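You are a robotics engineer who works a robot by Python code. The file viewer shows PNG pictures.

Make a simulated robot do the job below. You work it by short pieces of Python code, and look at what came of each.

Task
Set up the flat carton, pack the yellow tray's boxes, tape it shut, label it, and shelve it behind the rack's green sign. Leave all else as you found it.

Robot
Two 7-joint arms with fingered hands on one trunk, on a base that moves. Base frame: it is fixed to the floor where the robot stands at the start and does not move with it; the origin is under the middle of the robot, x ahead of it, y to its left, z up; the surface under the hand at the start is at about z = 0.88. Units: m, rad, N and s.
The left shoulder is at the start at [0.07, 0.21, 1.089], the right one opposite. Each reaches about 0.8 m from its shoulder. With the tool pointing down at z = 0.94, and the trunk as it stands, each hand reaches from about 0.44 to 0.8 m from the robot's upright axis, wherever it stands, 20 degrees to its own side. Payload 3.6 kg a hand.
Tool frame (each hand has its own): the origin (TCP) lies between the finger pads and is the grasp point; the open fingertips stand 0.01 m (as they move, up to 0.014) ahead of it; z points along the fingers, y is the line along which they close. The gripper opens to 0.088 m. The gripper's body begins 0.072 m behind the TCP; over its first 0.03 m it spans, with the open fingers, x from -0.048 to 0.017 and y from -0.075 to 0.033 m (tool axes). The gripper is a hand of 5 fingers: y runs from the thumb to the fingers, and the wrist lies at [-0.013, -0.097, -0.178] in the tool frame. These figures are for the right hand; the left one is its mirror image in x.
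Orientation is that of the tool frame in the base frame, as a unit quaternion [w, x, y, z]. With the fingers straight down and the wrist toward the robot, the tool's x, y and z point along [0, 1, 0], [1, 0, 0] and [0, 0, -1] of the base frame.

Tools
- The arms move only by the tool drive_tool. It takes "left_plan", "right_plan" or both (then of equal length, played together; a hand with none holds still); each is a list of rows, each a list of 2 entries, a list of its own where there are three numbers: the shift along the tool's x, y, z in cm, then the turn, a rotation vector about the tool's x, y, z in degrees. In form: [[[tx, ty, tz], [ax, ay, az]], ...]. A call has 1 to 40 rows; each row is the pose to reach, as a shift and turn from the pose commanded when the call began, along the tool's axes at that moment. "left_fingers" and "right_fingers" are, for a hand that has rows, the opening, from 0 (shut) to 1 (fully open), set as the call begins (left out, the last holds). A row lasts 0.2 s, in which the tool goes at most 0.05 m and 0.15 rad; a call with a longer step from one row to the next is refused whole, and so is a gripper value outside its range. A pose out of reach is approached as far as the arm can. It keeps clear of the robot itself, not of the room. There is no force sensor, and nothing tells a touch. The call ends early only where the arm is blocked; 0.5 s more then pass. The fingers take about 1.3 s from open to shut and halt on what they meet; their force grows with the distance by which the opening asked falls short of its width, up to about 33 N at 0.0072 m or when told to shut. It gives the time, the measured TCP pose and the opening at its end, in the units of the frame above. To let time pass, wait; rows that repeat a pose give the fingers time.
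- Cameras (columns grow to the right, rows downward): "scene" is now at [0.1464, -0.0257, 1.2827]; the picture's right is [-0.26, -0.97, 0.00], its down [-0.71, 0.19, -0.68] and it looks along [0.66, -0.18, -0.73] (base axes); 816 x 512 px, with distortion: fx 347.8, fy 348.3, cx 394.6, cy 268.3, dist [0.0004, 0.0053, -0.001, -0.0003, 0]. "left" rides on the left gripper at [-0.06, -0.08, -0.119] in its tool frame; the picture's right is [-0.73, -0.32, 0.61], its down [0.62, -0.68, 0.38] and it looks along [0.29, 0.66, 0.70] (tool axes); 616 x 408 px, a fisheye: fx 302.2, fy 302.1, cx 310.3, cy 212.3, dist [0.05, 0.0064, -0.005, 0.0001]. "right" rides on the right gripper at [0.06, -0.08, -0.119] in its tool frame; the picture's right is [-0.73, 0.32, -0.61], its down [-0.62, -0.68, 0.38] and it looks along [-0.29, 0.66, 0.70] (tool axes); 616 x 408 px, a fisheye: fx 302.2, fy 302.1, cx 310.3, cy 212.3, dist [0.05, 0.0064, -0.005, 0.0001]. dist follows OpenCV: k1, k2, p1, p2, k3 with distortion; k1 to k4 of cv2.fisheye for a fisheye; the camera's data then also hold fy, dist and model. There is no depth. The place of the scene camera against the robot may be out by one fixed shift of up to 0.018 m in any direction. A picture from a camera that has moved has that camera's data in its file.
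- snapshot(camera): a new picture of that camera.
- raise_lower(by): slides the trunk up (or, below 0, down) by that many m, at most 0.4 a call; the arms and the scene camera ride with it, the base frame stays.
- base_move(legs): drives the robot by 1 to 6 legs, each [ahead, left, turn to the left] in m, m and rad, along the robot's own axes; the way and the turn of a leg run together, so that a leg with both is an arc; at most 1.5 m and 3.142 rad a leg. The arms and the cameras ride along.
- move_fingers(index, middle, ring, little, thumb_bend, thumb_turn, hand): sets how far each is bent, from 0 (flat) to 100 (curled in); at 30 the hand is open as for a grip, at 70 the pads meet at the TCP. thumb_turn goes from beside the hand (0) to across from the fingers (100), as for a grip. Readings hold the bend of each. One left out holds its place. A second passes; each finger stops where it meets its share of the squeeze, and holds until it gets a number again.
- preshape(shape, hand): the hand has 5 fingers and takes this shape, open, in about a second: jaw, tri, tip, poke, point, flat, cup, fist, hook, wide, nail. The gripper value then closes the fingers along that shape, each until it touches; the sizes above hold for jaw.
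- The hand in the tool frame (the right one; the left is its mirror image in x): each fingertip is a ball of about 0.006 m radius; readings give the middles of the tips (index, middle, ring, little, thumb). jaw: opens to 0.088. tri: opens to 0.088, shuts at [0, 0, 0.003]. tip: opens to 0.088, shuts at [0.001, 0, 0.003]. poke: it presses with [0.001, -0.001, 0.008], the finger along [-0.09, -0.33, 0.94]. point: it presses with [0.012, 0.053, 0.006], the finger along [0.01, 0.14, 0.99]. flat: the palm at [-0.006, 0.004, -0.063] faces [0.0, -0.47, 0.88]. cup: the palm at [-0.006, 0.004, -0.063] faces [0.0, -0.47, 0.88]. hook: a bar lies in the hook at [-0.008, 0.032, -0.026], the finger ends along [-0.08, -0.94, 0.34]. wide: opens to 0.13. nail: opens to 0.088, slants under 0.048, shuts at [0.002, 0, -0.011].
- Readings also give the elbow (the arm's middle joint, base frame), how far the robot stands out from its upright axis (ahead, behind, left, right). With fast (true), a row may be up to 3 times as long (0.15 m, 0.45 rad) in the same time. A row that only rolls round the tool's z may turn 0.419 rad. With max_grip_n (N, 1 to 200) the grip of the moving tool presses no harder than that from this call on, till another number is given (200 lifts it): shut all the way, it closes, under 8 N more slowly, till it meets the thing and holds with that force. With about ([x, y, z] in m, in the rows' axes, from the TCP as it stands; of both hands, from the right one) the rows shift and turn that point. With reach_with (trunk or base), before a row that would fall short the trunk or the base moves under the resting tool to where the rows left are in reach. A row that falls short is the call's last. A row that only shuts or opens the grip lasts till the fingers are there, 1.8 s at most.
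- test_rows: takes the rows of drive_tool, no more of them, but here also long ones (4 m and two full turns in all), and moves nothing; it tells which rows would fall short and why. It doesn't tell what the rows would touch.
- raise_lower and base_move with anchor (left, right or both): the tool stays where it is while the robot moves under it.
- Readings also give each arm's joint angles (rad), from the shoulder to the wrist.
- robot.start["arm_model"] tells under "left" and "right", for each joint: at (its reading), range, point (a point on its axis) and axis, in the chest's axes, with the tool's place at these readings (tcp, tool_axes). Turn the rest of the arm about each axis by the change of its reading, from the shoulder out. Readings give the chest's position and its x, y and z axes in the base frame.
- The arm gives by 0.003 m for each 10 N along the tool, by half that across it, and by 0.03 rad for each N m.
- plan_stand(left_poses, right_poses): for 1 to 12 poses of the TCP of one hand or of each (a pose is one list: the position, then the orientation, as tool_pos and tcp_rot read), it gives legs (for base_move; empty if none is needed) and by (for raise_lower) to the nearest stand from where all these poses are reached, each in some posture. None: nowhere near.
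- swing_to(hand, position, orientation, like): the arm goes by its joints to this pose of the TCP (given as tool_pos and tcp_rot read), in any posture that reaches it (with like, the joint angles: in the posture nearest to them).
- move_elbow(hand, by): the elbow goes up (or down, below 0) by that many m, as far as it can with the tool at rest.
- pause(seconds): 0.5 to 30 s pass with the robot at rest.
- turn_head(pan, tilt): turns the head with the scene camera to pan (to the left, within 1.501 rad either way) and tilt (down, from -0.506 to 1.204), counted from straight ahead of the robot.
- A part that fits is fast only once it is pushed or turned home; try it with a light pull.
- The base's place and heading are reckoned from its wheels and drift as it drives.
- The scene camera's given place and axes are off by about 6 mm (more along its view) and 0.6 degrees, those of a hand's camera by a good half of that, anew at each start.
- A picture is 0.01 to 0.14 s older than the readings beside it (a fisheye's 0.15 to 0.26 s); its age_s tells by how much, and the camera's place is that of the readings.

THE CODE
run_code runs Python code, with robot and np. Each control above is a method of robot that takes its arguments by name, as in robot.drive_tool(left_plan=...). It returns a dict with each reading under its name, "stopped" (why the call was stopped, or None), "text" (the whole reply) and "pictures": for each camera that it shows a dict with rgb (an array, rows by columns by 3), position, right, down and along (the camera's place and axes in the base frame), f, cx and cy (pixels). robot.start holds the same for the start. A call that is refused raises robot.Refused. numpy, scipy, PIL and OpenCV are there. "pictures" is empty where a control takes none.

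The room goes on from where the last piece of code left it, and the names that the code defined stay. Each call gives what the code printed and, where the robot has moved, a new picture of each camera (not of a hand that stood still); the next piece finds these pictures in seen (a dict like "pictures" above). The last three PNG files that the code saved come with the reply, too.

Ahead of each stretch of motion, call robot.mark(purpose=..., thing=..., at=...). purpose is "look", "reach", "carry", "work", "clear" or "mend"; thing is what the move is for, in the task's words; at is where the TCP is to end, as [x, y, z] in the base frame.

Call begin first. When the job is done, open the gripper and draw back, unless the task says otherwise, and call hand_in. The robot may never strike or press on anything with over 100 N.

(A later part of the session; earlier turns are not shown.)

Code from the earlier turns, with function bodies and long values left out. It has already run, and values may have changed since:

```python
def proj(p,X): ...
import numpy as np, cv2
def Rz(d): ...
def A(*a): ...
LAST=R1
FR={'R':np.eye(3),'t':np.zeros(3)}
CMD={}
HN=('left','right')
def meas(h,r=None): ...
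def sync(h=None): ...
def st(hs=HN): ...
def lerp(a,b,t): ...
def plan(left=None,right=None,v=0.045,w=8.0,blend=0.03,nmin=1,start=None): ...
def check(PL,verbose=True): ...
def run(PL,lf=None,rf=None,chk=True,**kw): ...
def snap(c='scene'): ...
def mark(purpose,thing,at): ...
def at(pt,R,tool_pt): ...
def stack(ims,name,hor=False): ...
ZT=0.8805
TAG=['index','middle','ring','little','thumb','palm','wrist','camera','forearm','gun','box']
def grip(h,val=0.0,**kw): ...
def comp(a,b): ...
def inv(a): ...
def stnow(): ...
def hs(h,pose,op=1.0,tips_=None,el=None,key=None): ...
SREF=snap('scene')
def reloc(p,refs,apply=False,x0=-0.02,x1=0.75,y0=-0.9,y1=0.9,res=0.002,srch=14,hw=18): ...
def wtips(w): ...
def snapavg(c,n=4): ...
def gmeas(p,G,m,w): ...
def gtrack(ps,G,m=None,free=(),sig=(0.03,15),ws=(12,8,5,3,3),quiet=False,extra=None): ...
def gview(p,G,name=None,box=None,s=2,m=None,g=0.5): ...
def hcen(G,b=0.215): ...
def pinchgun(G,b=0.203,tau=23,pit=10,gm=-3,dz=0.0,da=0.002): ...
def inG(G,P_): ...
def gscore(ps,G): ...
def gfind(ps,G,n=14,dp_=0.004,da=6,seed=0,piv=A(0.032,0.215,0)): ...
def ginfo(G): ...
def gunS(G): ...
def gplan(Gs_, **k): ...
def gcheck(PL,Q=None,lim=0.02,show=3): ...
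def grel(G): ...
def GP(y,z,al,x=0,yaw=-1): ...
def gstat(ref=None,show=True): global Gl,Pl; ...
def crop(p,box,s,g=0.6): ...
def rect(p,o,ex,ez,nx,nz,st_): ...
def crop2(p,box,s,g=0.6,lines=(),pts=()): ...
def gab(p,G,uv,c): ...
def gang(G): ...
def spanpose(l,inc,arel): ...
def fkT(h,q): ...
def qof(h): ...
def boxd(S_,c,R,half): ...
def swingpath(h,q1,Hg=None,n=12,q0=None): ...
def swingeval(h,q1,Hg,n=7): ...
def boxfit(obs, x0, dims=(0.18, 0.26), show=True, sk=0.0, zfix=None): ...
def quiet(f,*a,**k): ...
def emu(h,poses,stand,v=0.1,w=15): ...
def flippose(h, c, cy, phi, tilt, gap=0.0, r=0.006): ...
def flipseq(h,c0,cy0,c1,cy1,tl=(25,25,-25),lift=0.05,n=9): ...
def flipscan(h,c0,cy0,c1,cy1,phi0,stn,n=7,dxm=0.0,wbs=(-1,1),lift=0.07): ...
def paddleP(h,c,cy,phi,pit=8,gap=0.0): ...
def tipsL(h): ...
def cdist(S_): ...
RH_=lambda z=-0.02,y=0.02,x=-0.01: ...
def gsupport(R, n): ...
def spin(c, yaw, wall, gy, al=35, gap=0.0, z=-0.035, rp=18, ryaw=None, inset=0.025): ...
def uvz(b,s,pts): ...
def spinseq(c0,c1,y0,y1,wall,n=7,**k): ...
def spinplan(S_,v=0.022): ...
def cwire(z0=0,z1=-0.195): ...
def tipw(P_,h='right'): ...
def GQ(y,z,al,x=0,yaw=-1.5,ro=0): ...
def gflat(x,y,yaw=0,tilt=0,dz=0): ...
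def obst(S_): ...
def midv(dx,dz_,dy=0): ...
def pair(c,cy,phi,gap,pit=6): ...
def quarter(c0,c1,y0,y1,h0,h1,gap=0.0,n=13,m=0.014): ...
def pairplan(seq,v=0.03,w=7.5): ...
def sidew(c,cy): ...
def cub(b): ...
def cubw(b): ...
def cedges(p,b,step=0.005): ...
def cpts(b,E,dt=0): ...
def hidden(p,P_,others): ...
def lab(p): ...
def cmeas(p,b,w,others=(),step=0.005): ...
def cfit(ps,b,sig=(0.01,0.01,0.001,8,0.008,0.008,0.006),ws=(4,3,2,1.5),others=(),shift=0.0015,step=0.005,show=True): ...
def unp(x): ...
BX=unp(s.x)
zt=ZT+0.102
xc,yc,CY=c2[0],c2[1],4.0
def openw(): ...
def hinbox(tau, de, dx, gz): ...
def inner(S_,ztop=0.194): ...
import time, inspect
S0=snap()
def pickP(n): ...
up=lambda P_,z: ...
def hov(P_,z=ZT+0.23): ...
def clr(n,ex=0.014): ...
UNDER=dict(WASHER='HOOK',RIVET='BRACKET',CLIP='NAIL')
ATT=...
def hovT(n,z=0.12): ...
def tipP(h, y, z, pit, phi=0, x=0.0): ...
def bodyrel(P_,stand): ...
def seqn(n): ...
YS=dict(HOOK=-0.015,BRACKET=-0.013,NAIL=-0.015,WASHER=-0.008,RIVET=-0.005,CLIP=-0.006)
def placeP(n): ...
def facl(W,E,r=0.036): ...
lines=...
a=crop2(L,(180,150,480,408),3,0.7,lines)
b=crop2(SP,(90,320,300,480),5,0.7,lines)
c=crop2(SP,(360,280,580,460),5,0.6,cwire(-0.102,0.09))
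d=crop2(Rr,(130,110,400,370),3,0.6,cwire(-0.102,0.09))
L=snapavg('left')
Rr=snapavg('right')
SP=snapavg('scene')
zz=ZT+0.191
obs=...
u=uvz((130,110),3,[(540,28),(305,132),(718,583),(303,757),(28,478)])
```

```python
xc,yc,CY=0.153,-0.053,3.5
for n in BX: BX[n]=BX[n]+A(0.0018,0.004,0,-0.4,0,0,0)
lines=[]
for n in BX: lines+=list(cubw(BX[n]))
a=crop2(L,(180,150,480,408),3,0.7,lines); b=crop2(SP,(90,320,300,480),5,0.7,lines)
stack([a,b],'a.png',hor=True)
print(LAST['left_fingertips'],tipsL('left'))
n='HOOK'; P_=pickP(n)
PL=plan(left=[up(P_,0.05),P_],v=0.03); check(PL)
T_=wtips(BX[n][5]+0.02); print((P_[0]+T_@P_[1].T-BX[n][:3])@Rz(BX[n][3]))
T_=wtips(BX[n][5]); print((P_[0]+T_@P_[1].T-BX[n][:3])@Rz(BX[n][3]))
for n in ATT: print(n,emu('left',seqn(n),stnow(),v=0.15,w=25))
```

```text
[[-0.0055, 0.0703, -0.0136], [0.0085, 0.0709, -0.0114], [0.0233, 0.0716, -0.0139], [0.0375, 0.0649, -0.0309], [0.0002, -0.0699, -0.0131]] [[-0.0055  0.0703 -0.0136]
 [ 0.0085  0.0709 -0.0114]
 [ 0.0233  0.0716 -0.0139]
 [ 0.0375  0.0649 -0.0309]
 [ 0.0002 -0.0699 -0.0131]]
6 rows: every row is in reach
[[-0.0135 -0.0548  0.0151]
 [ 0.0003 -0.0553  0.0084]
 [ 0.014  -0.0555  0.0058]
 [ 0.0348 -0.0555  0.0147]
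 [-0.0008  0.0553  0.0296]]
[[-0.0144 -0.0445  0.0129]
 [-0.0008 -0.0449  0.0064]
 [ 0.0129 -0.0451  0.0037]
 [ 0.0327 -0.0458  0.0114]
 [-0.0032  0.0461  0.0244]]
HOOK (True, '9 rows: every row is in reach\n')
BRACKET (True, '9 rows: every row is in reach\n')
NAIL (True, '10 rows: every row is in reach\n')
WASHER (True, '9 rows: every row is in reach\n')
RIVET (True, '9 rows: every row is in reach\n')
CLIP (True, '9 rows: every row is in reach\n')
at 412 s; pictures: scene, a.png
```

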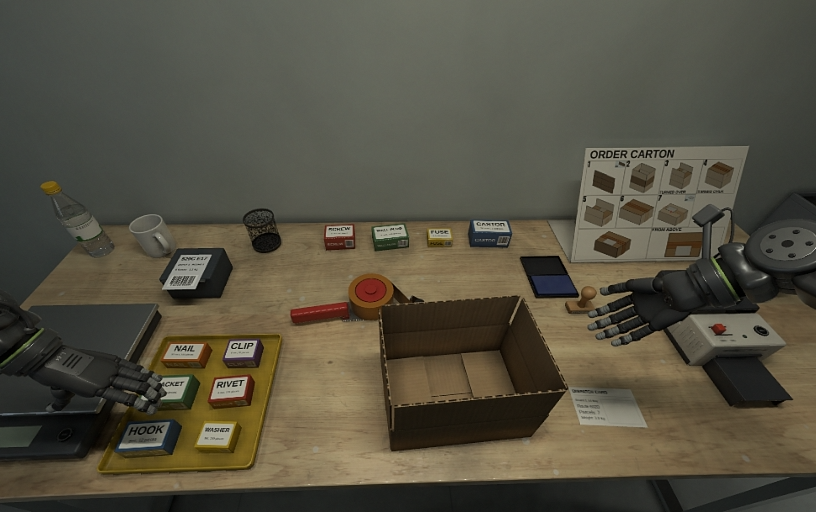

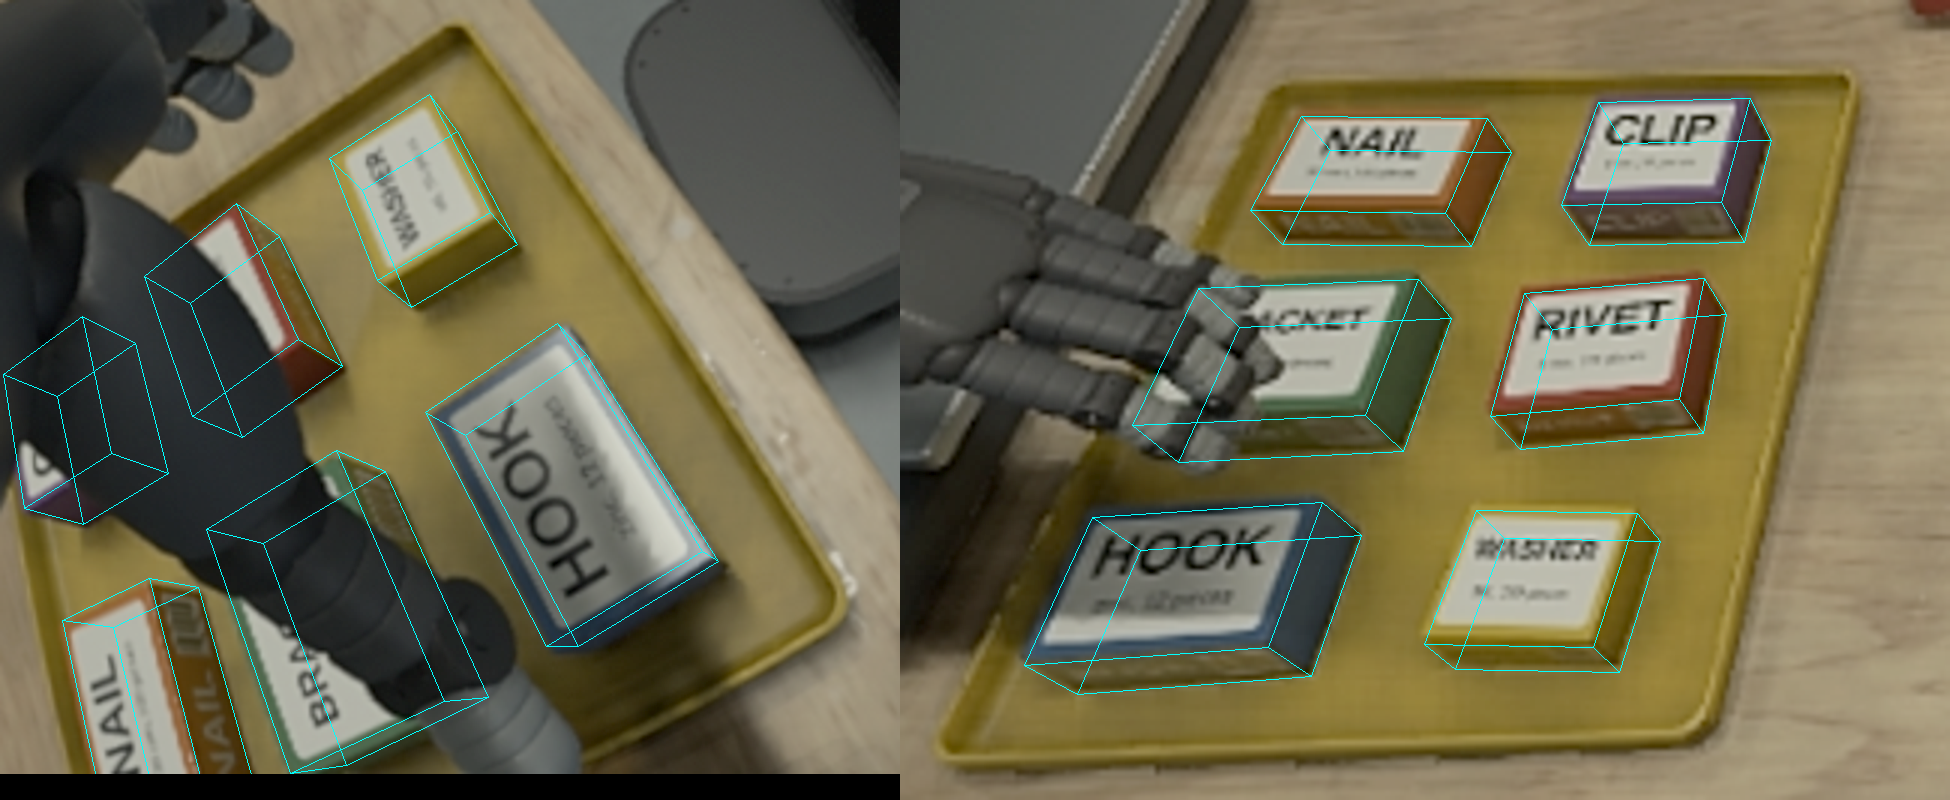

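```python
def pickP(n):
    b=BX[n]; s,tau,de,dx=ATT[n]; de=max(de-3,2); P_=hinbox(tau,de,dx,0); T_=P_[0]+wtips(b[5])@P_[1].T
    gz=max(b[6]/2+0.0005-(T_[4,2]+T_[:3,2].mean())/2,0.0085-T_[:3,2].min())
    return comp((A(*b[:3]),Rz(b[3])),hinbox(tau,de,dx,gz))
HB={}
def boxpose(n): return (A(*BX[n][:3]),Rz(BX[n][3]))
def placeP(n,dz=0.0):
    b=BX[n]; s,tau,de,dx=ATT[n]; hb=HB.get(n) or comp(inv(pickP(n)),boxpose(n))
    z=ZT+0.0065+(BX[UNDER[n]][6] if n in UNDER else 0)
    R=Rz(CY)@hinbox(tau,de,dx,0)[1]; Rb=R@hb[1]; ya=np.degrees(np.arctan2(Rb[1,0],Rb[0,0])); R=Rz(CY-ya)@R; Rb=R@hb[1]
    low=min((Rb@A(sx*b[4]/2,sy*b[5]/2,0))[2] for sx in(-1,1) for sy in(-1,1))
    return at(A(xc,yc,z-low+dz)+Rz(CY)@A(s,YS[n],0),R,hb[0])
for n in ATT:
    P_=pickP(n); print(n,((P_[0]+wtips(BX[n][5])@P_[1].T-BX[n][:3])@Rz(BX[n][3]))[:,2],BX[n][6],clr(n))
def carrypath(n):
    P_=pickP(n); H_=hov(placeP(n),ZT+0.235)
    return [up(P_,0.04),(A(0.6*P_[0][0]+0.4*H_[0][0],0.5*P_[0][1]+0.09,ZT+0.17),lerp(P_,H_,0.5)[1]),(A(H_[0][0],0.15,ZT+0.235),H_[1]),H_]
n='HOOK'; P_=pickP(n)
mark('reach','HOOK box',P_[0]); run(plan(left=[up(P_,0.05),P_],v=0.03),lf=(BX[n][5]+0.022)/0.13,max_grip_n=14); print(tipsL('left')); 
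grip('left',(BX[n][5]-0.009)/0.13); st(); print(tipsL('left'))
```

```text
HOOK [0.0177 0.0112 0.0085 0.0162 0.0249] 0.03239748973718489 (0.003962225441847159, 'camera', 0)
BRACKET [0.0103 0.0085 0.0104 0.0245 0.0256] 0.03372883142589702 (0.013039242356165045, 'camera', 0)
NAIL [0.0085 0.0122 0.019  0.0376 0.0184] 0.02808416747561918 (0.005263735216680684, 'little', 0)
WASHER [0.0168 0.0109 0.0085 0.0157 0.0221] 0.02726471229678523 (0.010733599948870642, 'camera', 0)
RIVET [0.013  0.0108 0.0122 0.0247 0.02  ] 0.031056631544405366 (0.016964220010409353, 'camera', 0)
CLIP [0.0126 0.0163 0.023  0.0406 0.0172] 0.03349598559410554 (0.006374165244767088, 'little', 0)
[[-0.0056  0.0574 -0.0005]
 [ 0.0099  0.0571 -0.0011]
 [ 0.0227  0.0571 -0.0039]
 [ 0.0363  0.0538 -0.0216]
 [ 0.0004 -0.0575 -0.0022]]
left p [0.0738 0.4994 0.9058] err mm [ 0.  -0.5  0.1] deg [ 0.1 -0.4 -0.1] w 0.0784 bend [34.0, 35.0, 35.0, 41.0, 35.0, 98.0] 
   q [0.379, 1.148, -0.967, 1.037, -1.122, 1.375, 1.443] elbow [-0.066  0.542  1.25 ]
right p [ 0.1597 -0.2328  1.1626] err mm [-0.  -0.3 -0.2] deg [ 0.1 -0.  -0.2] w 0.0805 bend [0.0, 0.0, 0.0, 1.0, 70.0, 0.0] 
   q [1.306, 1.162, -1.504, 1.538, 2.208, -1.143, 1.379] elbow [-0.168 -0.418  1.346]
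chest [-0.2898  0.0939  1.3842] t 415.1
[[-0.0048  0.0458  0.0027]
 [ 0.0097  0.0448  0.004 ]
 [ 0.0226  0.0441  0.0003]
 [ 0.0345  0.0394 -0.0127]
 [-0.0006 -0.0481  0.0019]]
at 415 s; pictures: scene, left
```

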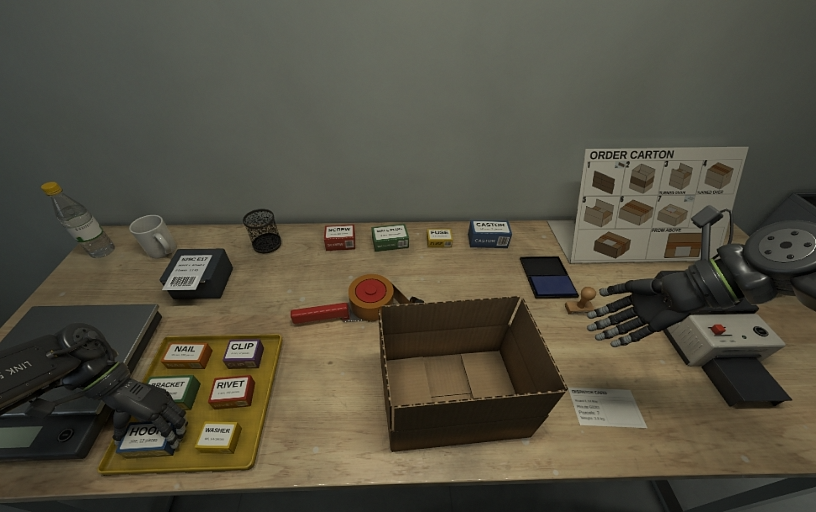

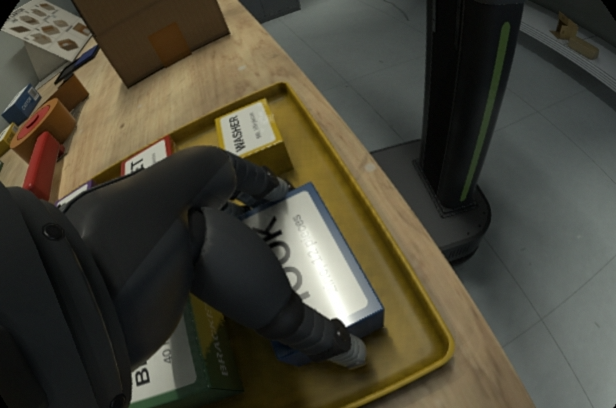

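```python
def inhand(n,save='a.png',P0=None):
    Lc=snapavg('left'); Sc=snapavg('scene'); m=meas('left'); hb=HB.get(n) or comp(inv(pickP(n)),boxpose(n)); B_=comp(m,hb)
    b=BX[n]; W_=cubw(A(0,0,0,0,*b[4:])); ln=[B_[0]+np.array(l)@B_[1].T for l in W_]
    uv=proj(Sc,B_[0][None])[0].astype(int); bx=(max(uv[0]-110,0),max(uv[1]-90,0),uv[0]+110,min(uv[1]+110,512))
    stack([crop2(Lc,(160,108,500,408),3,0.7,ln+list(cwire(-0.102,0.09))),crop2(Sc,bx,4,0.7,ln)],save,hor=True)
mark('carry','HOOK box',placeP('HOOK')[0]); run(plan(left=carrypath('HOOK'))); st(); print(tipsL('left')); inhand('HOOK')
```

```text
left p [ 0.0919 -0.0729  1.1161] err mm [-1.2 -0.3  0.6] deg [-0.  -0.1 -0.1] w 0.0791 bend [34.0, 35.0, 35.0, 40.0, 34.0, 98.0] 
   q [1.499, 0.257, -1.778, 1.553, -1.138, 0.876, 3.018] elbow [0.123 0.284 1.353]
right p [ 0.1597 -0.2331  1.1633] err mm [ 0.  -0.7  0.5] deg [ 0.1 -0.1 -0.1] w 0.0805 bend [0.0, 0.0, 0.0, 1.0, 70.0, 0.0] 
   q [1.314, 1.168, -1.503, 1.55, 2.206, -1.147, 1.389] elbow [-0.167 -0.417  1.346]
chest [-0.2869  0.0908  1.3799] t 419.7
[[-0.0048  0.0458  0.0027]
 [ 0.0097  0.0448  0.004 ]
 [ 0.023   0.046  -0.0006]
 [ 0.0357  0.0412 -0.0118]
 [ 0.0008 -0.0471  0.0017]]
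at 420 s; pictures: scene, left, a.png
```

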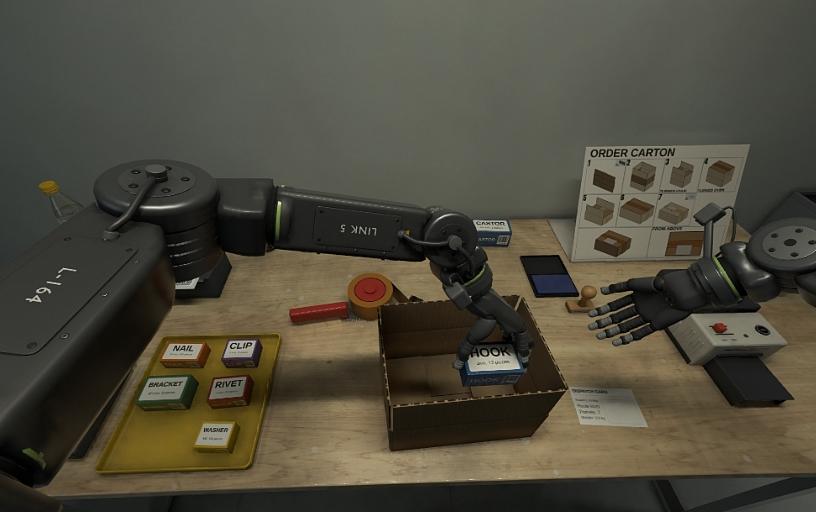

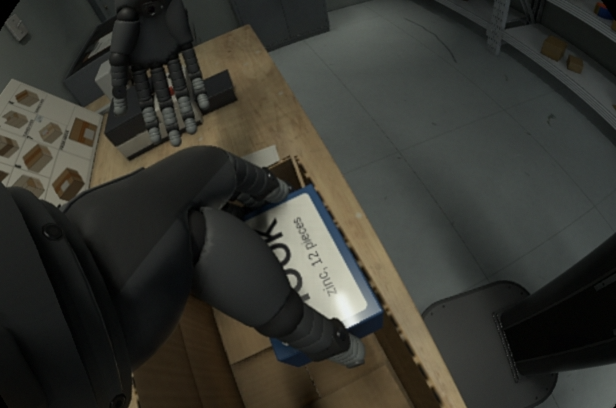

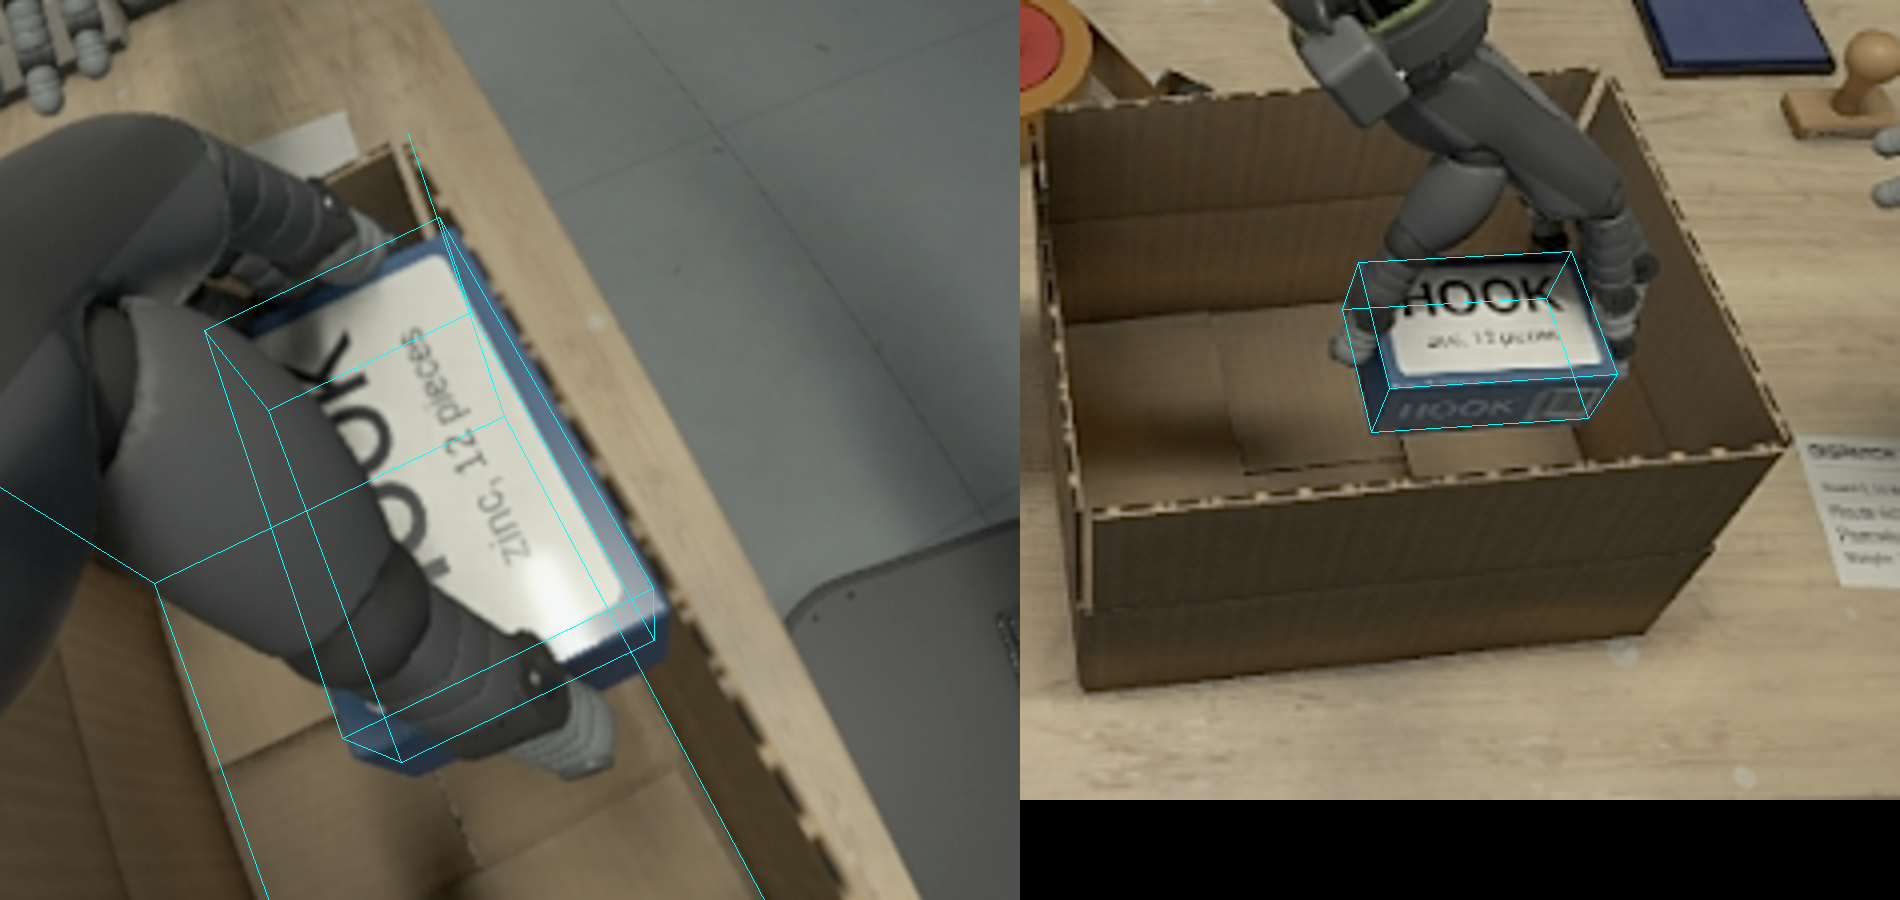

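```python
run(plan(left=[placeP('HOOK',0.035)],v=0.04)); st(); inhand('HOOK')
el=meas_el=FRinv=None
def elb(h='left'): return FR['R'].T@(np.array(LAST[h+'_elbow'])-FR['t'])
print(elb()); S_=hs('left',meas('left'),tips_=tipsL('left'),el=elb()); d=inner(S_); print({t:round(float(d[S_[:,4]==i].min()),3) for i,t in enumerate(TAG[:9])})
Rr=snap('right'); stack([crop(Rr,(100,100,420,400),3,0.6)],'b.png')
```

```text
left p [ 0.0923 -0.0711  0.9437] err mm [-0.8  1.5 -1.1] deg [ 0.  -0.  -0.1] w 0.0788 bend [34.0, 35.0, 35.0, 40.0, 34.0, 98.0] 
   q [1.152, 0.129, -1.85, 1.171, -1.178, 0.766, 2.691] elbow [0.092 0.252 1.245]
right p [ 0.1597 -0.2332  1.1633] err mm [-0.  -0.8  0.5] deg [ 0.1 -0.1 -0.1] w 0.0805 bend [0.0, 0.0, 0.0, 1.0, 70.0, 0.0] 
   q [1.314, 1.168, -1.503, 1.552, 2.204, -1.147, 1.389] elbow [-0.167 -0.417  1.346]
chest [-0.2872  0.0906  1.38  ] t 421.4
[0.0917 0.2519 1.245 ]
{'index': 0.012, 'middle': 0.024, 'ring': 0.038, 'little': 0.055, 'thumb': 0.021, 'palm': 0.035, 'wrist': 0.022, 'camera': 0.014, 'forearm': 0.022}
at 421 s; pictures: scene, left, a.png, b.png
```

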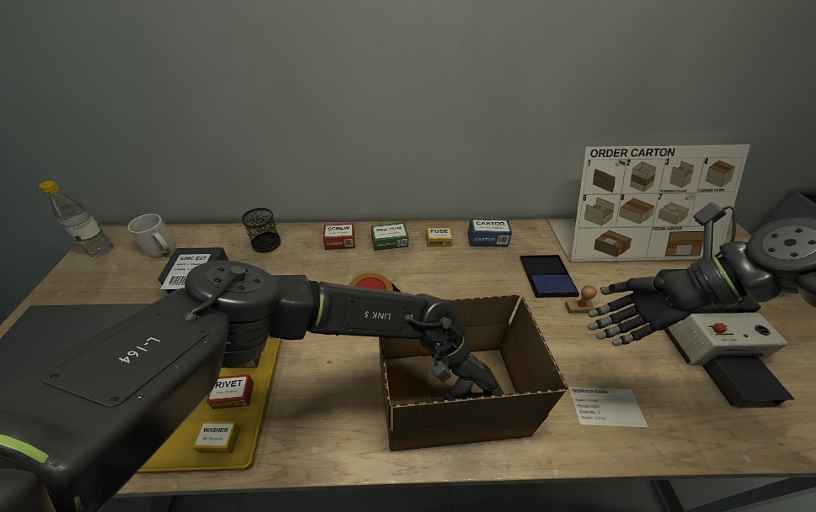

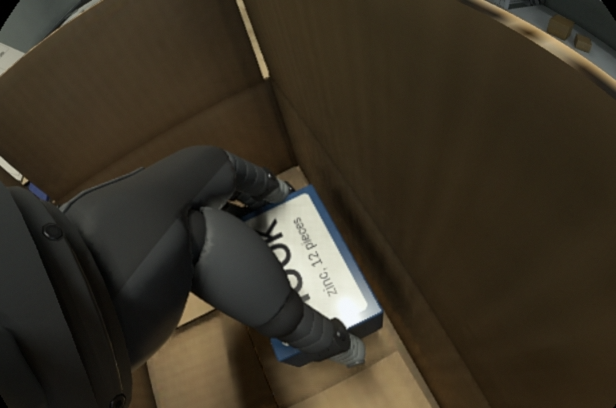

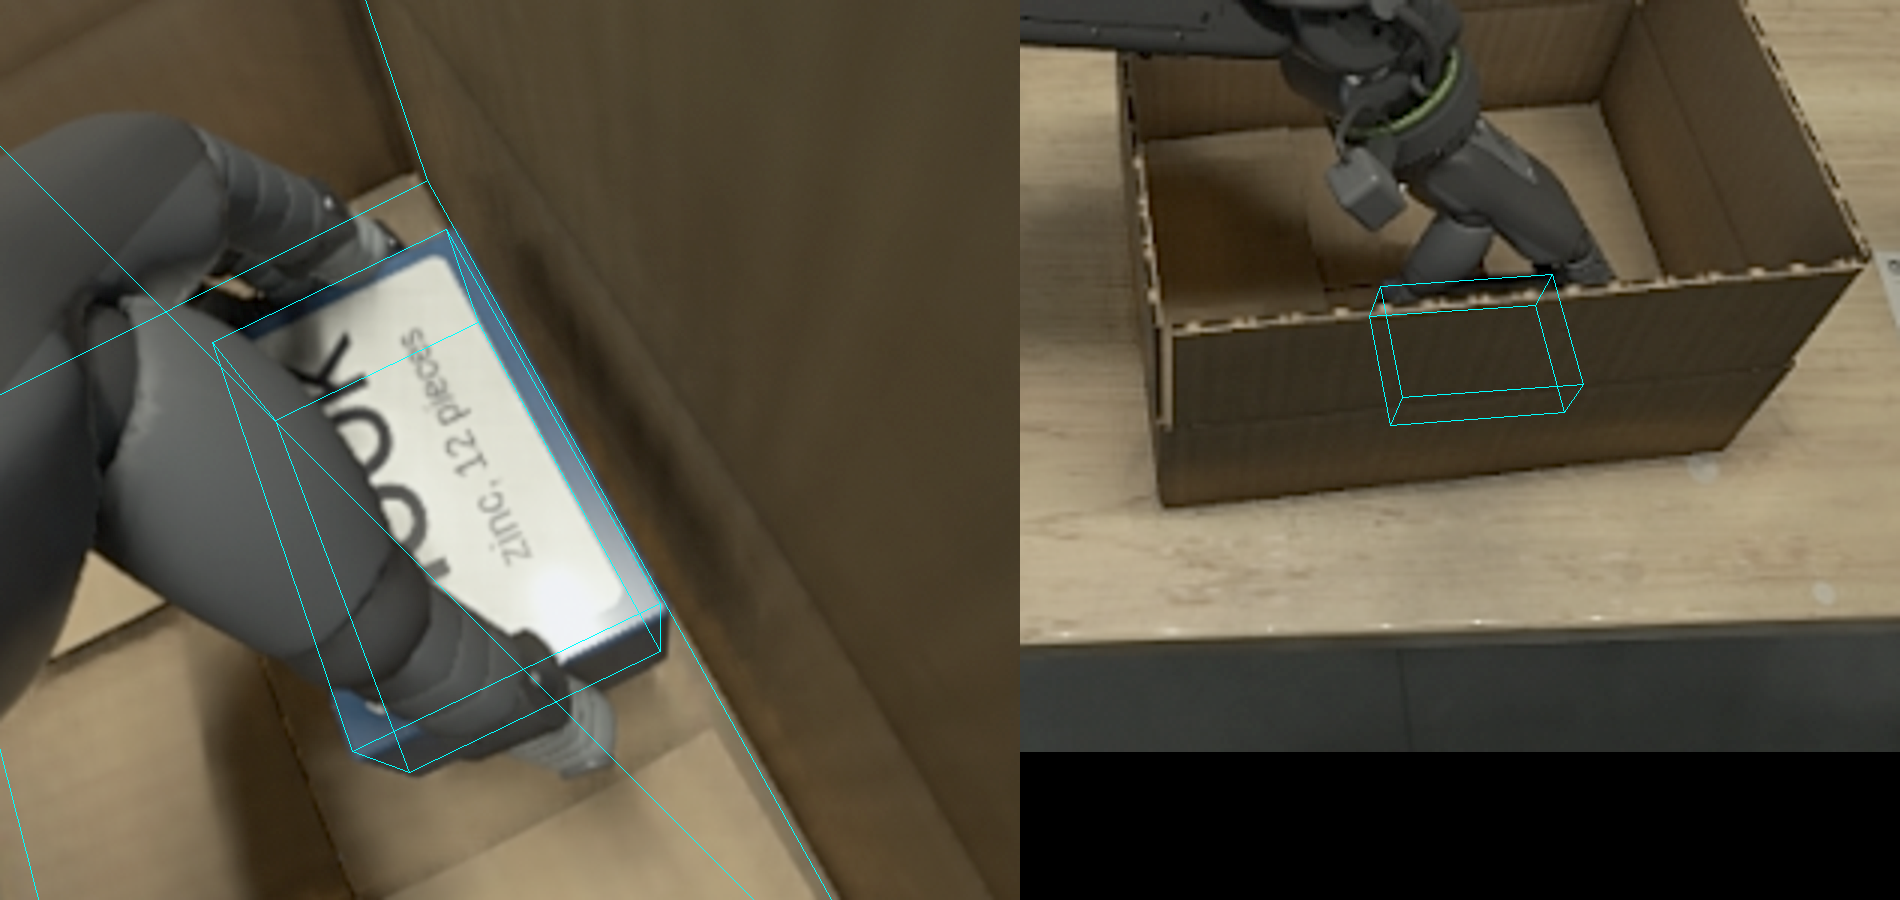

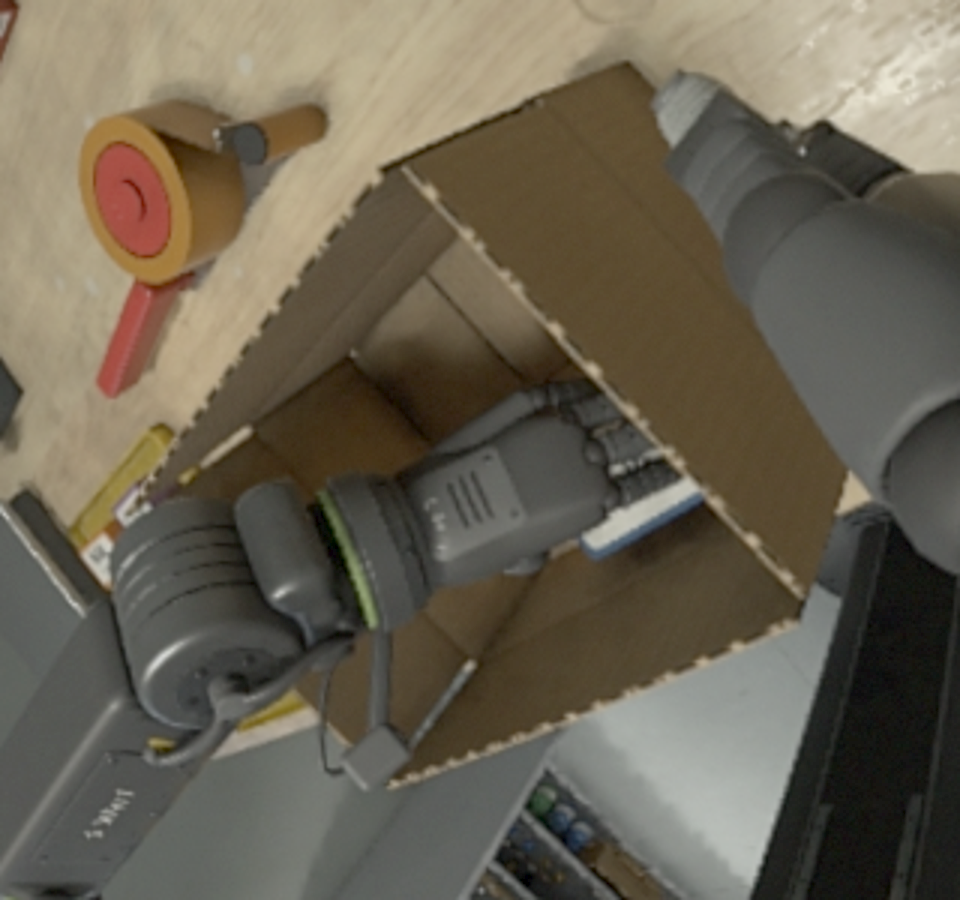

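```python
ATT0=dict(ATT); HB['HOOK']=comp(inv(pickP('HOOK')),boxpose('HOOK')); ATT['HOOK']=(-0.055,25,12,-0.006)
P_=placeP('HOOK',-0.001); run(plan(left=[P_],v=0.02)); st(); inhand('HOOK')
S_=hs('left',meas('left'),tips_=tipsL('left'),el=elb()); d=inner(S_); print({t:round(float(d[S_[:,4]==i].min()),3) for i,t in enumerate(TAG[:9])})
def backpath(n,m):
    P_=CMD['left']; H_=hov(P_,ZT+0.225); Q_=pickP(m); h_=hovT(m,0.11)
    return [H_,(A(0.7*H_[0][0]+0.3*Q_[0][0],0.16,ZT+0.225),lerp(H_,h_,0.3)[1]),h_]
mark('clear','HOOK box',hov(P_)[0]); grip('left',(BX['HOOK'][5]+0.016)/0.13)
mark('reach','BRACKET box',pickP('BRACKET')[0]); run(plan(left=backpath('HOOK','BRACKET')),lf=(BX['BRACKET'][5]+0.022)/0.13); st()
```

```text
left p [ 0.0927 -0.0742  0.9134] err mm [-0.5 -0.5  2.8] deg [-0.6 -0.2 -0. ] w 0.0784 bend [34.0, 35.0, 35.0, 40.0, 34.0, 98.0] 
   q [1.091, 0.052, -1.855, 1.012, -1.168, 0.796, 2.625] elbow [0.077 0.229 1.23 ]
right p [ 0.1585 -0.2337  1.1638] err mm [-1.2 -1.2  1. ] deg [-0.  -0.2 -0.1] w 0.0805 bend [0.0, 0.0, 0.0, 1.0, 70.0, 0.0] 
   q [1.312, 1.168, -1.503, 1.548, 2.206, -1.147, 1.388] elbow [-0.167 -0.415  1.346]
chest [-0.2899  0.0918  1.3797] t 422.3
{'index': 0.012, 'middle': 0.025, 'ring': 0.039, 'little': 0.055, 'thumb': 0.02, 'palm': 0.035, 'wrist': 0.012, 'camera': 0.003, 'forearm': 0.005}
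left p [0.1583 0.5004 0.9908] err mm [-2.2  0.1  0.3] deg [ 0.   0.1 -0.2] w 0.1027 bend [22.0, 24.0, 23.0, 17.0, 0.0, 100.0] 
   q [1.185, 1.393, -1.833, 1.29, -0.761, 1.063, 1.248] elbow [-0.062  0.569  1.343]
right p [ 0.1597 -0.2315  1.1641] err mm [0.  1.  1.3] deg [-0.  -0.1 -0.1] w 0.0805 bend [0.0, 0.0, 0.0, 1.0, 70.0, 0.0] 
   q [1.309, 1.164, -1.504, 1.541, 2.206, -1.145, 1.382] elbow [-0.165 -0.415  1.346]
chest [-0.2888  0.0937  1.3812] t 429.4
at 429 s; pictures: scene, left, a.png
```

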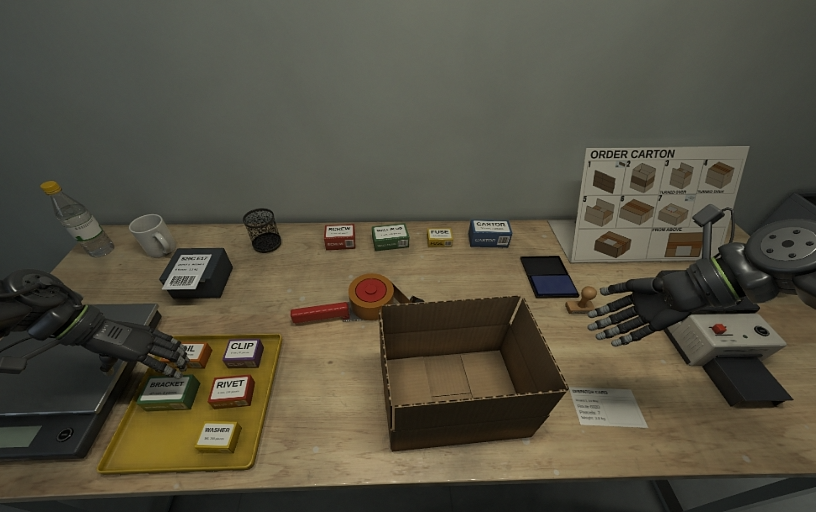

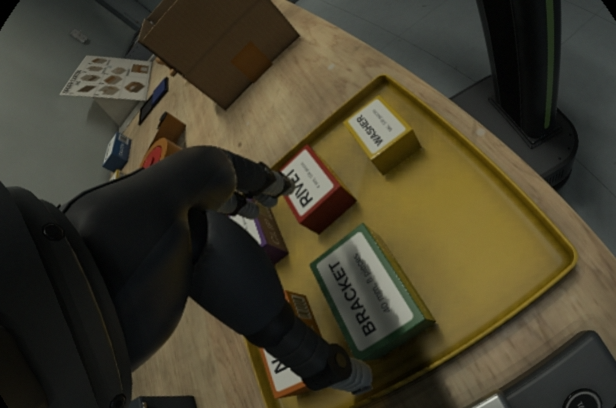

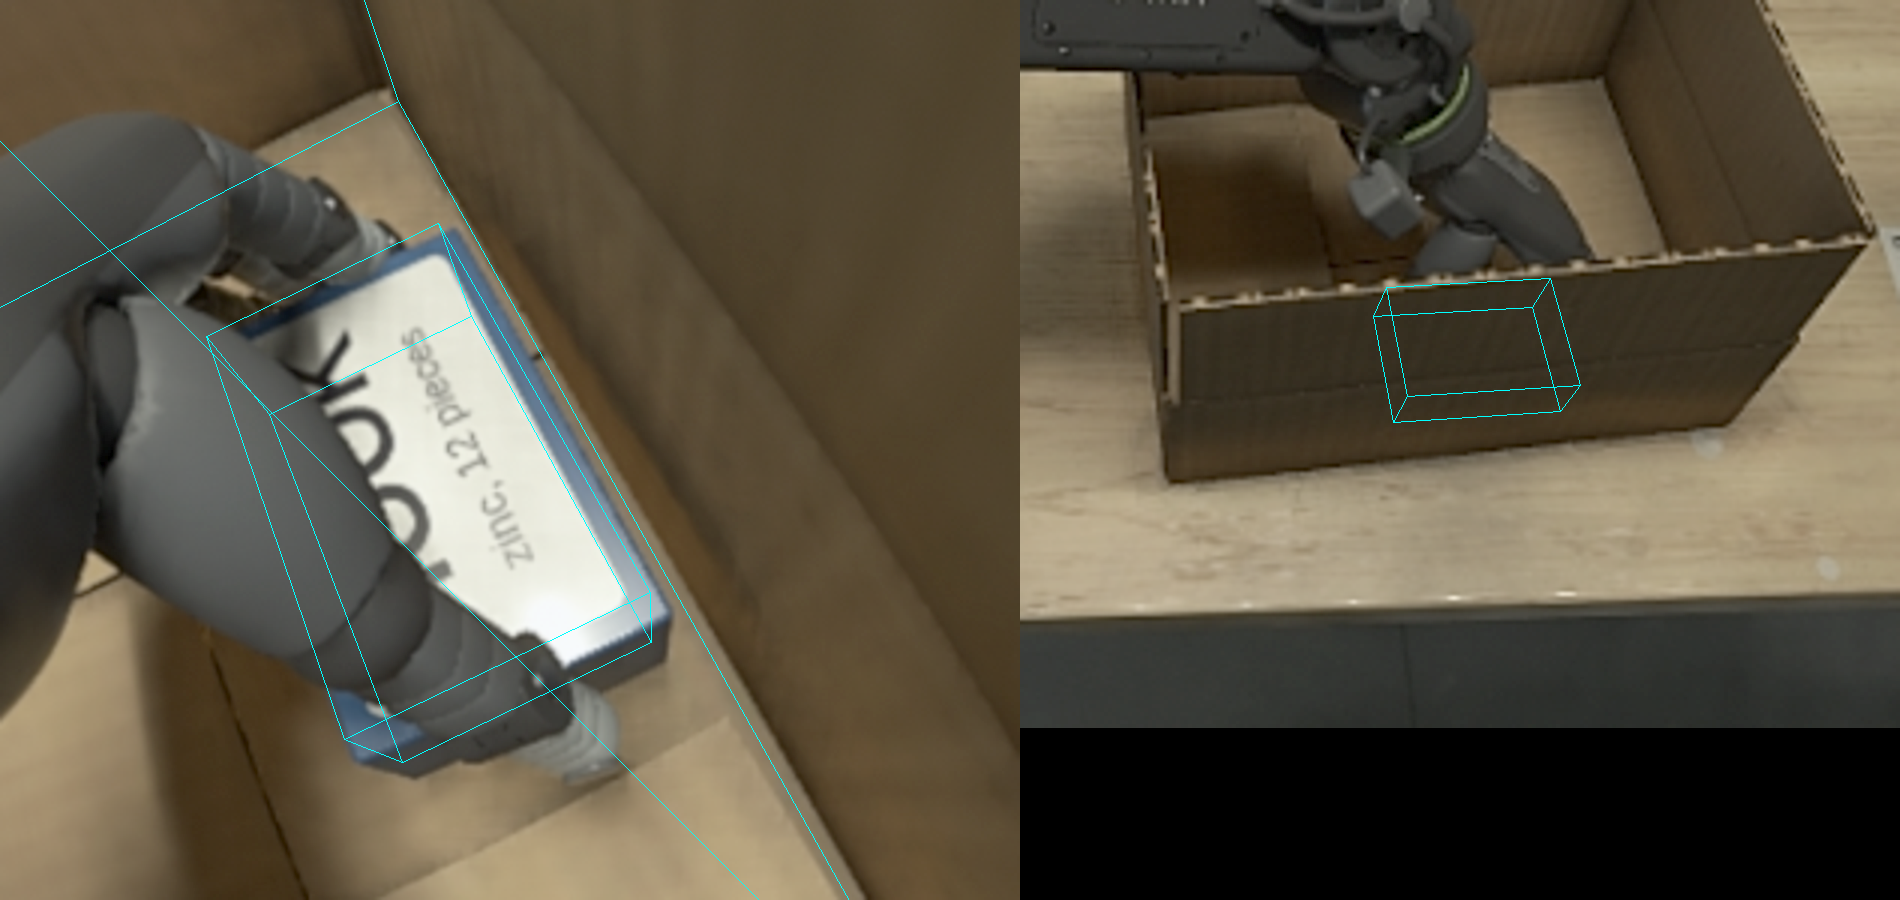

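```python
def pickcarry(n,upto=0.06):
    P_=pickP(n); HB[n]=comp(inv(P_),boxpose(n))
    mark('reach',n+' box',P_[0]); run(plan(left=[up(P_,0.045),P_],v=0.03),lf=(BX[n][5]+0.022)/0.13)
    grip('left',(BX[n][5]-0.009)/0.13); w=LAST['left_width']; print('width',w,tipsL('left'))
    if abs(w-BX[n][5])>0.006: print('odd width'); return
    mark('carry',n+' box',placeP(n)[0]); run(plan(left=carrypath(n)+[placeP(n,upto)])); st(); inhand(n)
    S_=hs('left',meas('left'),tips_=tipsL('left'),el=elb()); d=inner(S_); print({t:round(float(d[S_[:,4]==i].min()),3) for i,t in enumerate(TAG[:9])})
L=snapavg('left'); lines=[]
for n in ('BRACKET','RIVET','WASHER'): lines+=list(cubw(BX[n]))
stack([crop2(L,(220,70,480,408),3,0.7,lines)],'b.png')
pickcarry('BRACKET',0.05)
```

```text
width 0.0958 [[-0.0046  0.0512 -0.0006]
 [ 0.0087  0.051   0.0021]
 [ 0.0231  0.0493  0.0001]
 [ 0.0355  0.0457 -0.015 ]
 [ 0.0002 -0.0489  0.0004]]
odd width
at 432 s; pictures: scene, left, b.png
```

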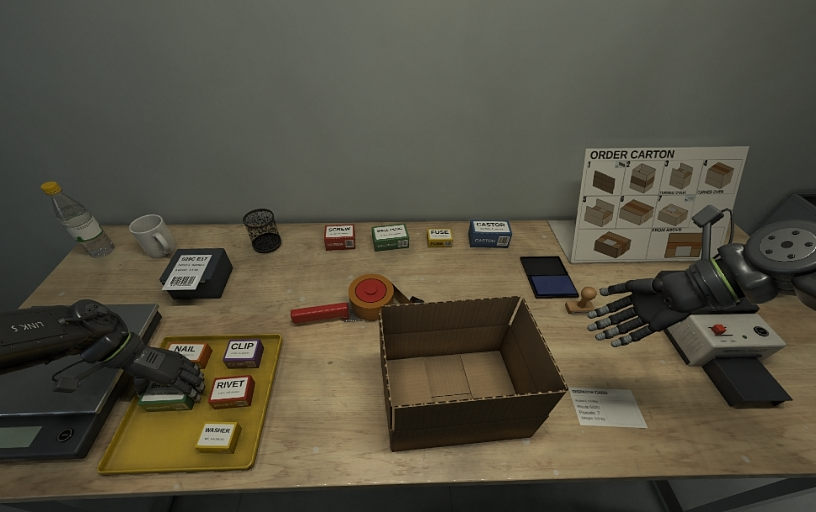

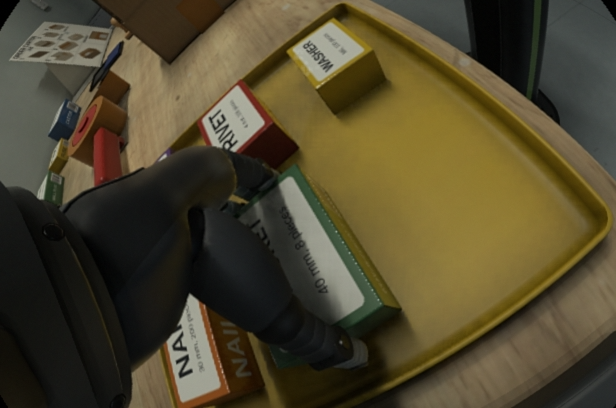

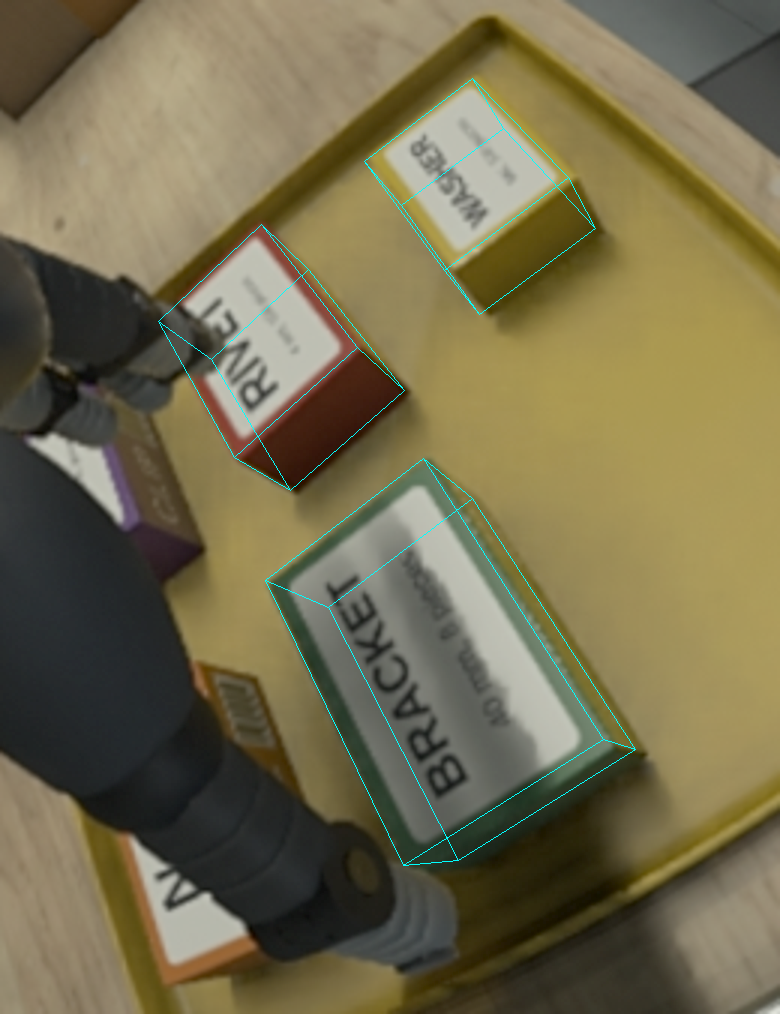

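```python
r=robot.snapshot(camera='left'); print({k:v for k,v in r.items() if k.startswith('left_')}); print(LAST['text'][:400]); inhand('BRACKET')
```

```text
{}
clock: 431.9
left_tool_pos: [0.3819, 0.2725, 0.903]
left_tcp_rot: [-0.063, 0.972, 0.219, -0.066]
left_width: 0.0958
left_shape: wide
left_bend: [31.0, 30.0, 31.0, 34.0, 38.0, 97.0]
left_fingertips: [[-0.0046, 0.0512, -0.0006], [0.0087, 0.051, 0.0021], [0.0231, 0.0493, 0.0001], [0.0355, 0.0457, -0.015], [0.0002, -0.0489, 0.0004]]
left_joint angles: [1.028, 1.154, -1.901, 1.019, -0.667, 0.969, 1.161
at 432 s; pictures: a.png
```

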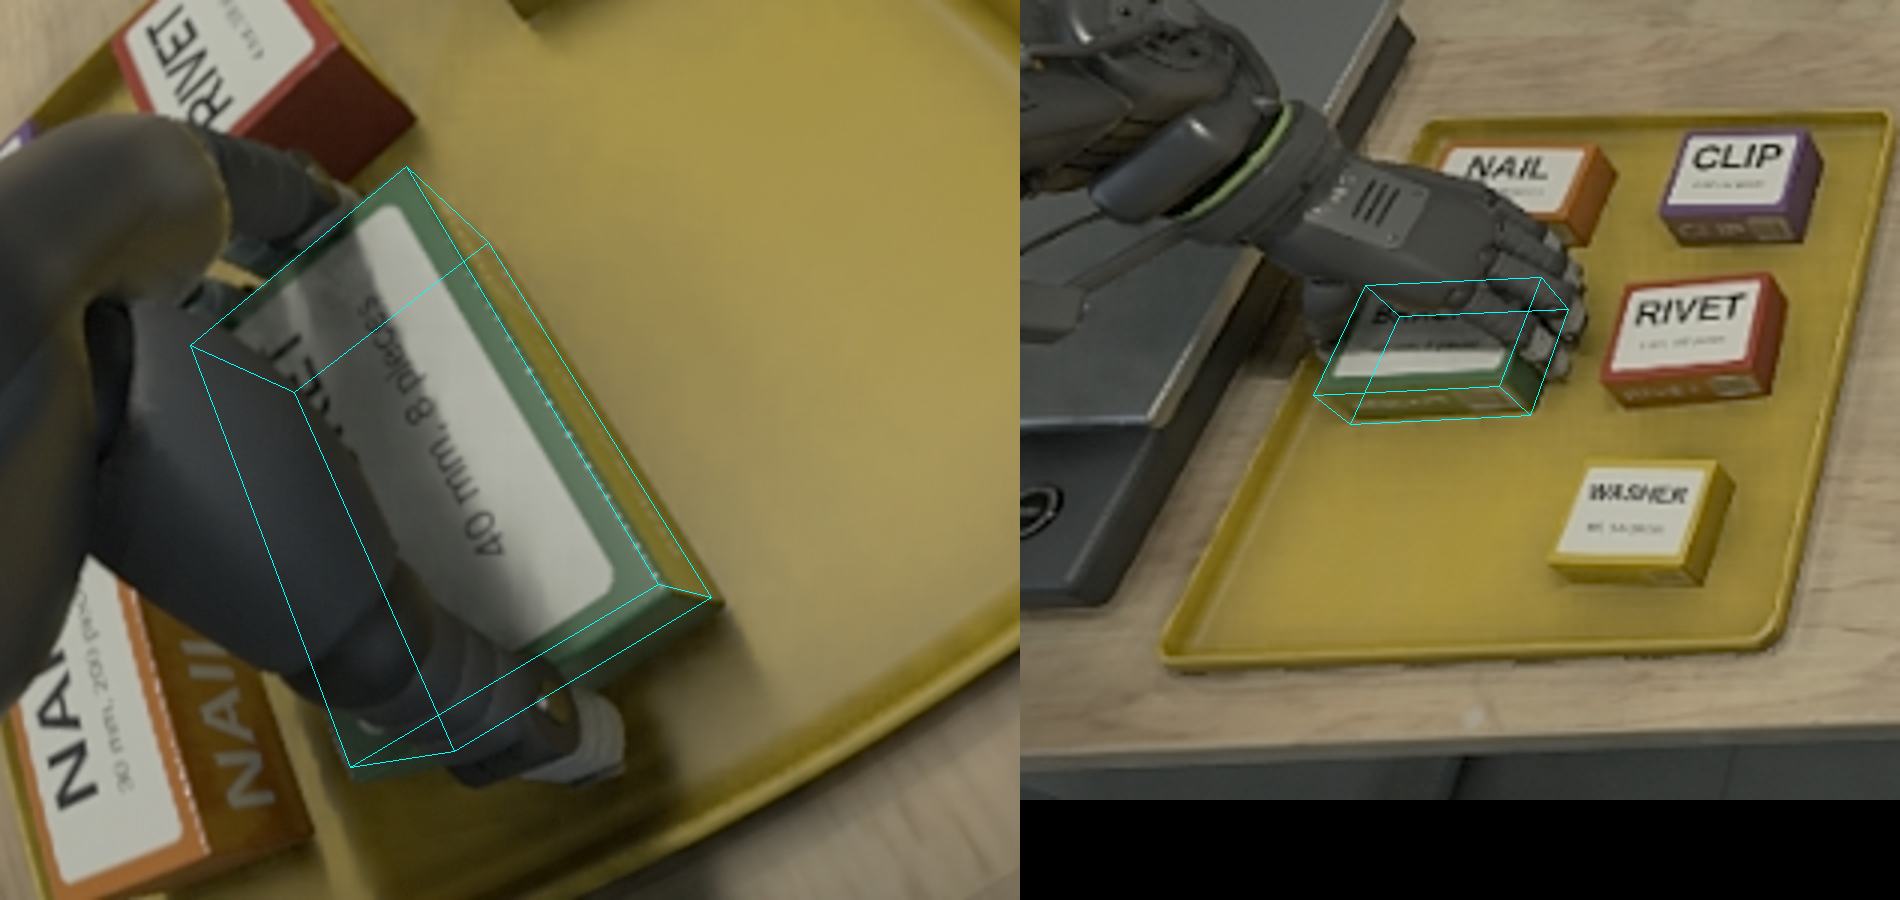

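```python
n='BRACKET'; mark('carry',n+' box',placeP(n)[0]); run(plan(left=[up(pickP(n),0.02)],v=0.01)); print(LAST['left_width'],LAST['left_bend'],tipsL('left')); inhand(n)
```

```text
0.0815 [34.0, 34.0, 35.0, 37.0, 32.0, 98.0] [[-0.0049  0.0451  0.0042]
 [ 0.0089  0.0451  0.0041]
 [ 0.0239  0.0452  0.0009]
 [ 0.0356  0.0432 -0.0127]
 [-0.0003 -0.0397  0.0044]]
at 433 s; pictures: scene, left, a.png
```

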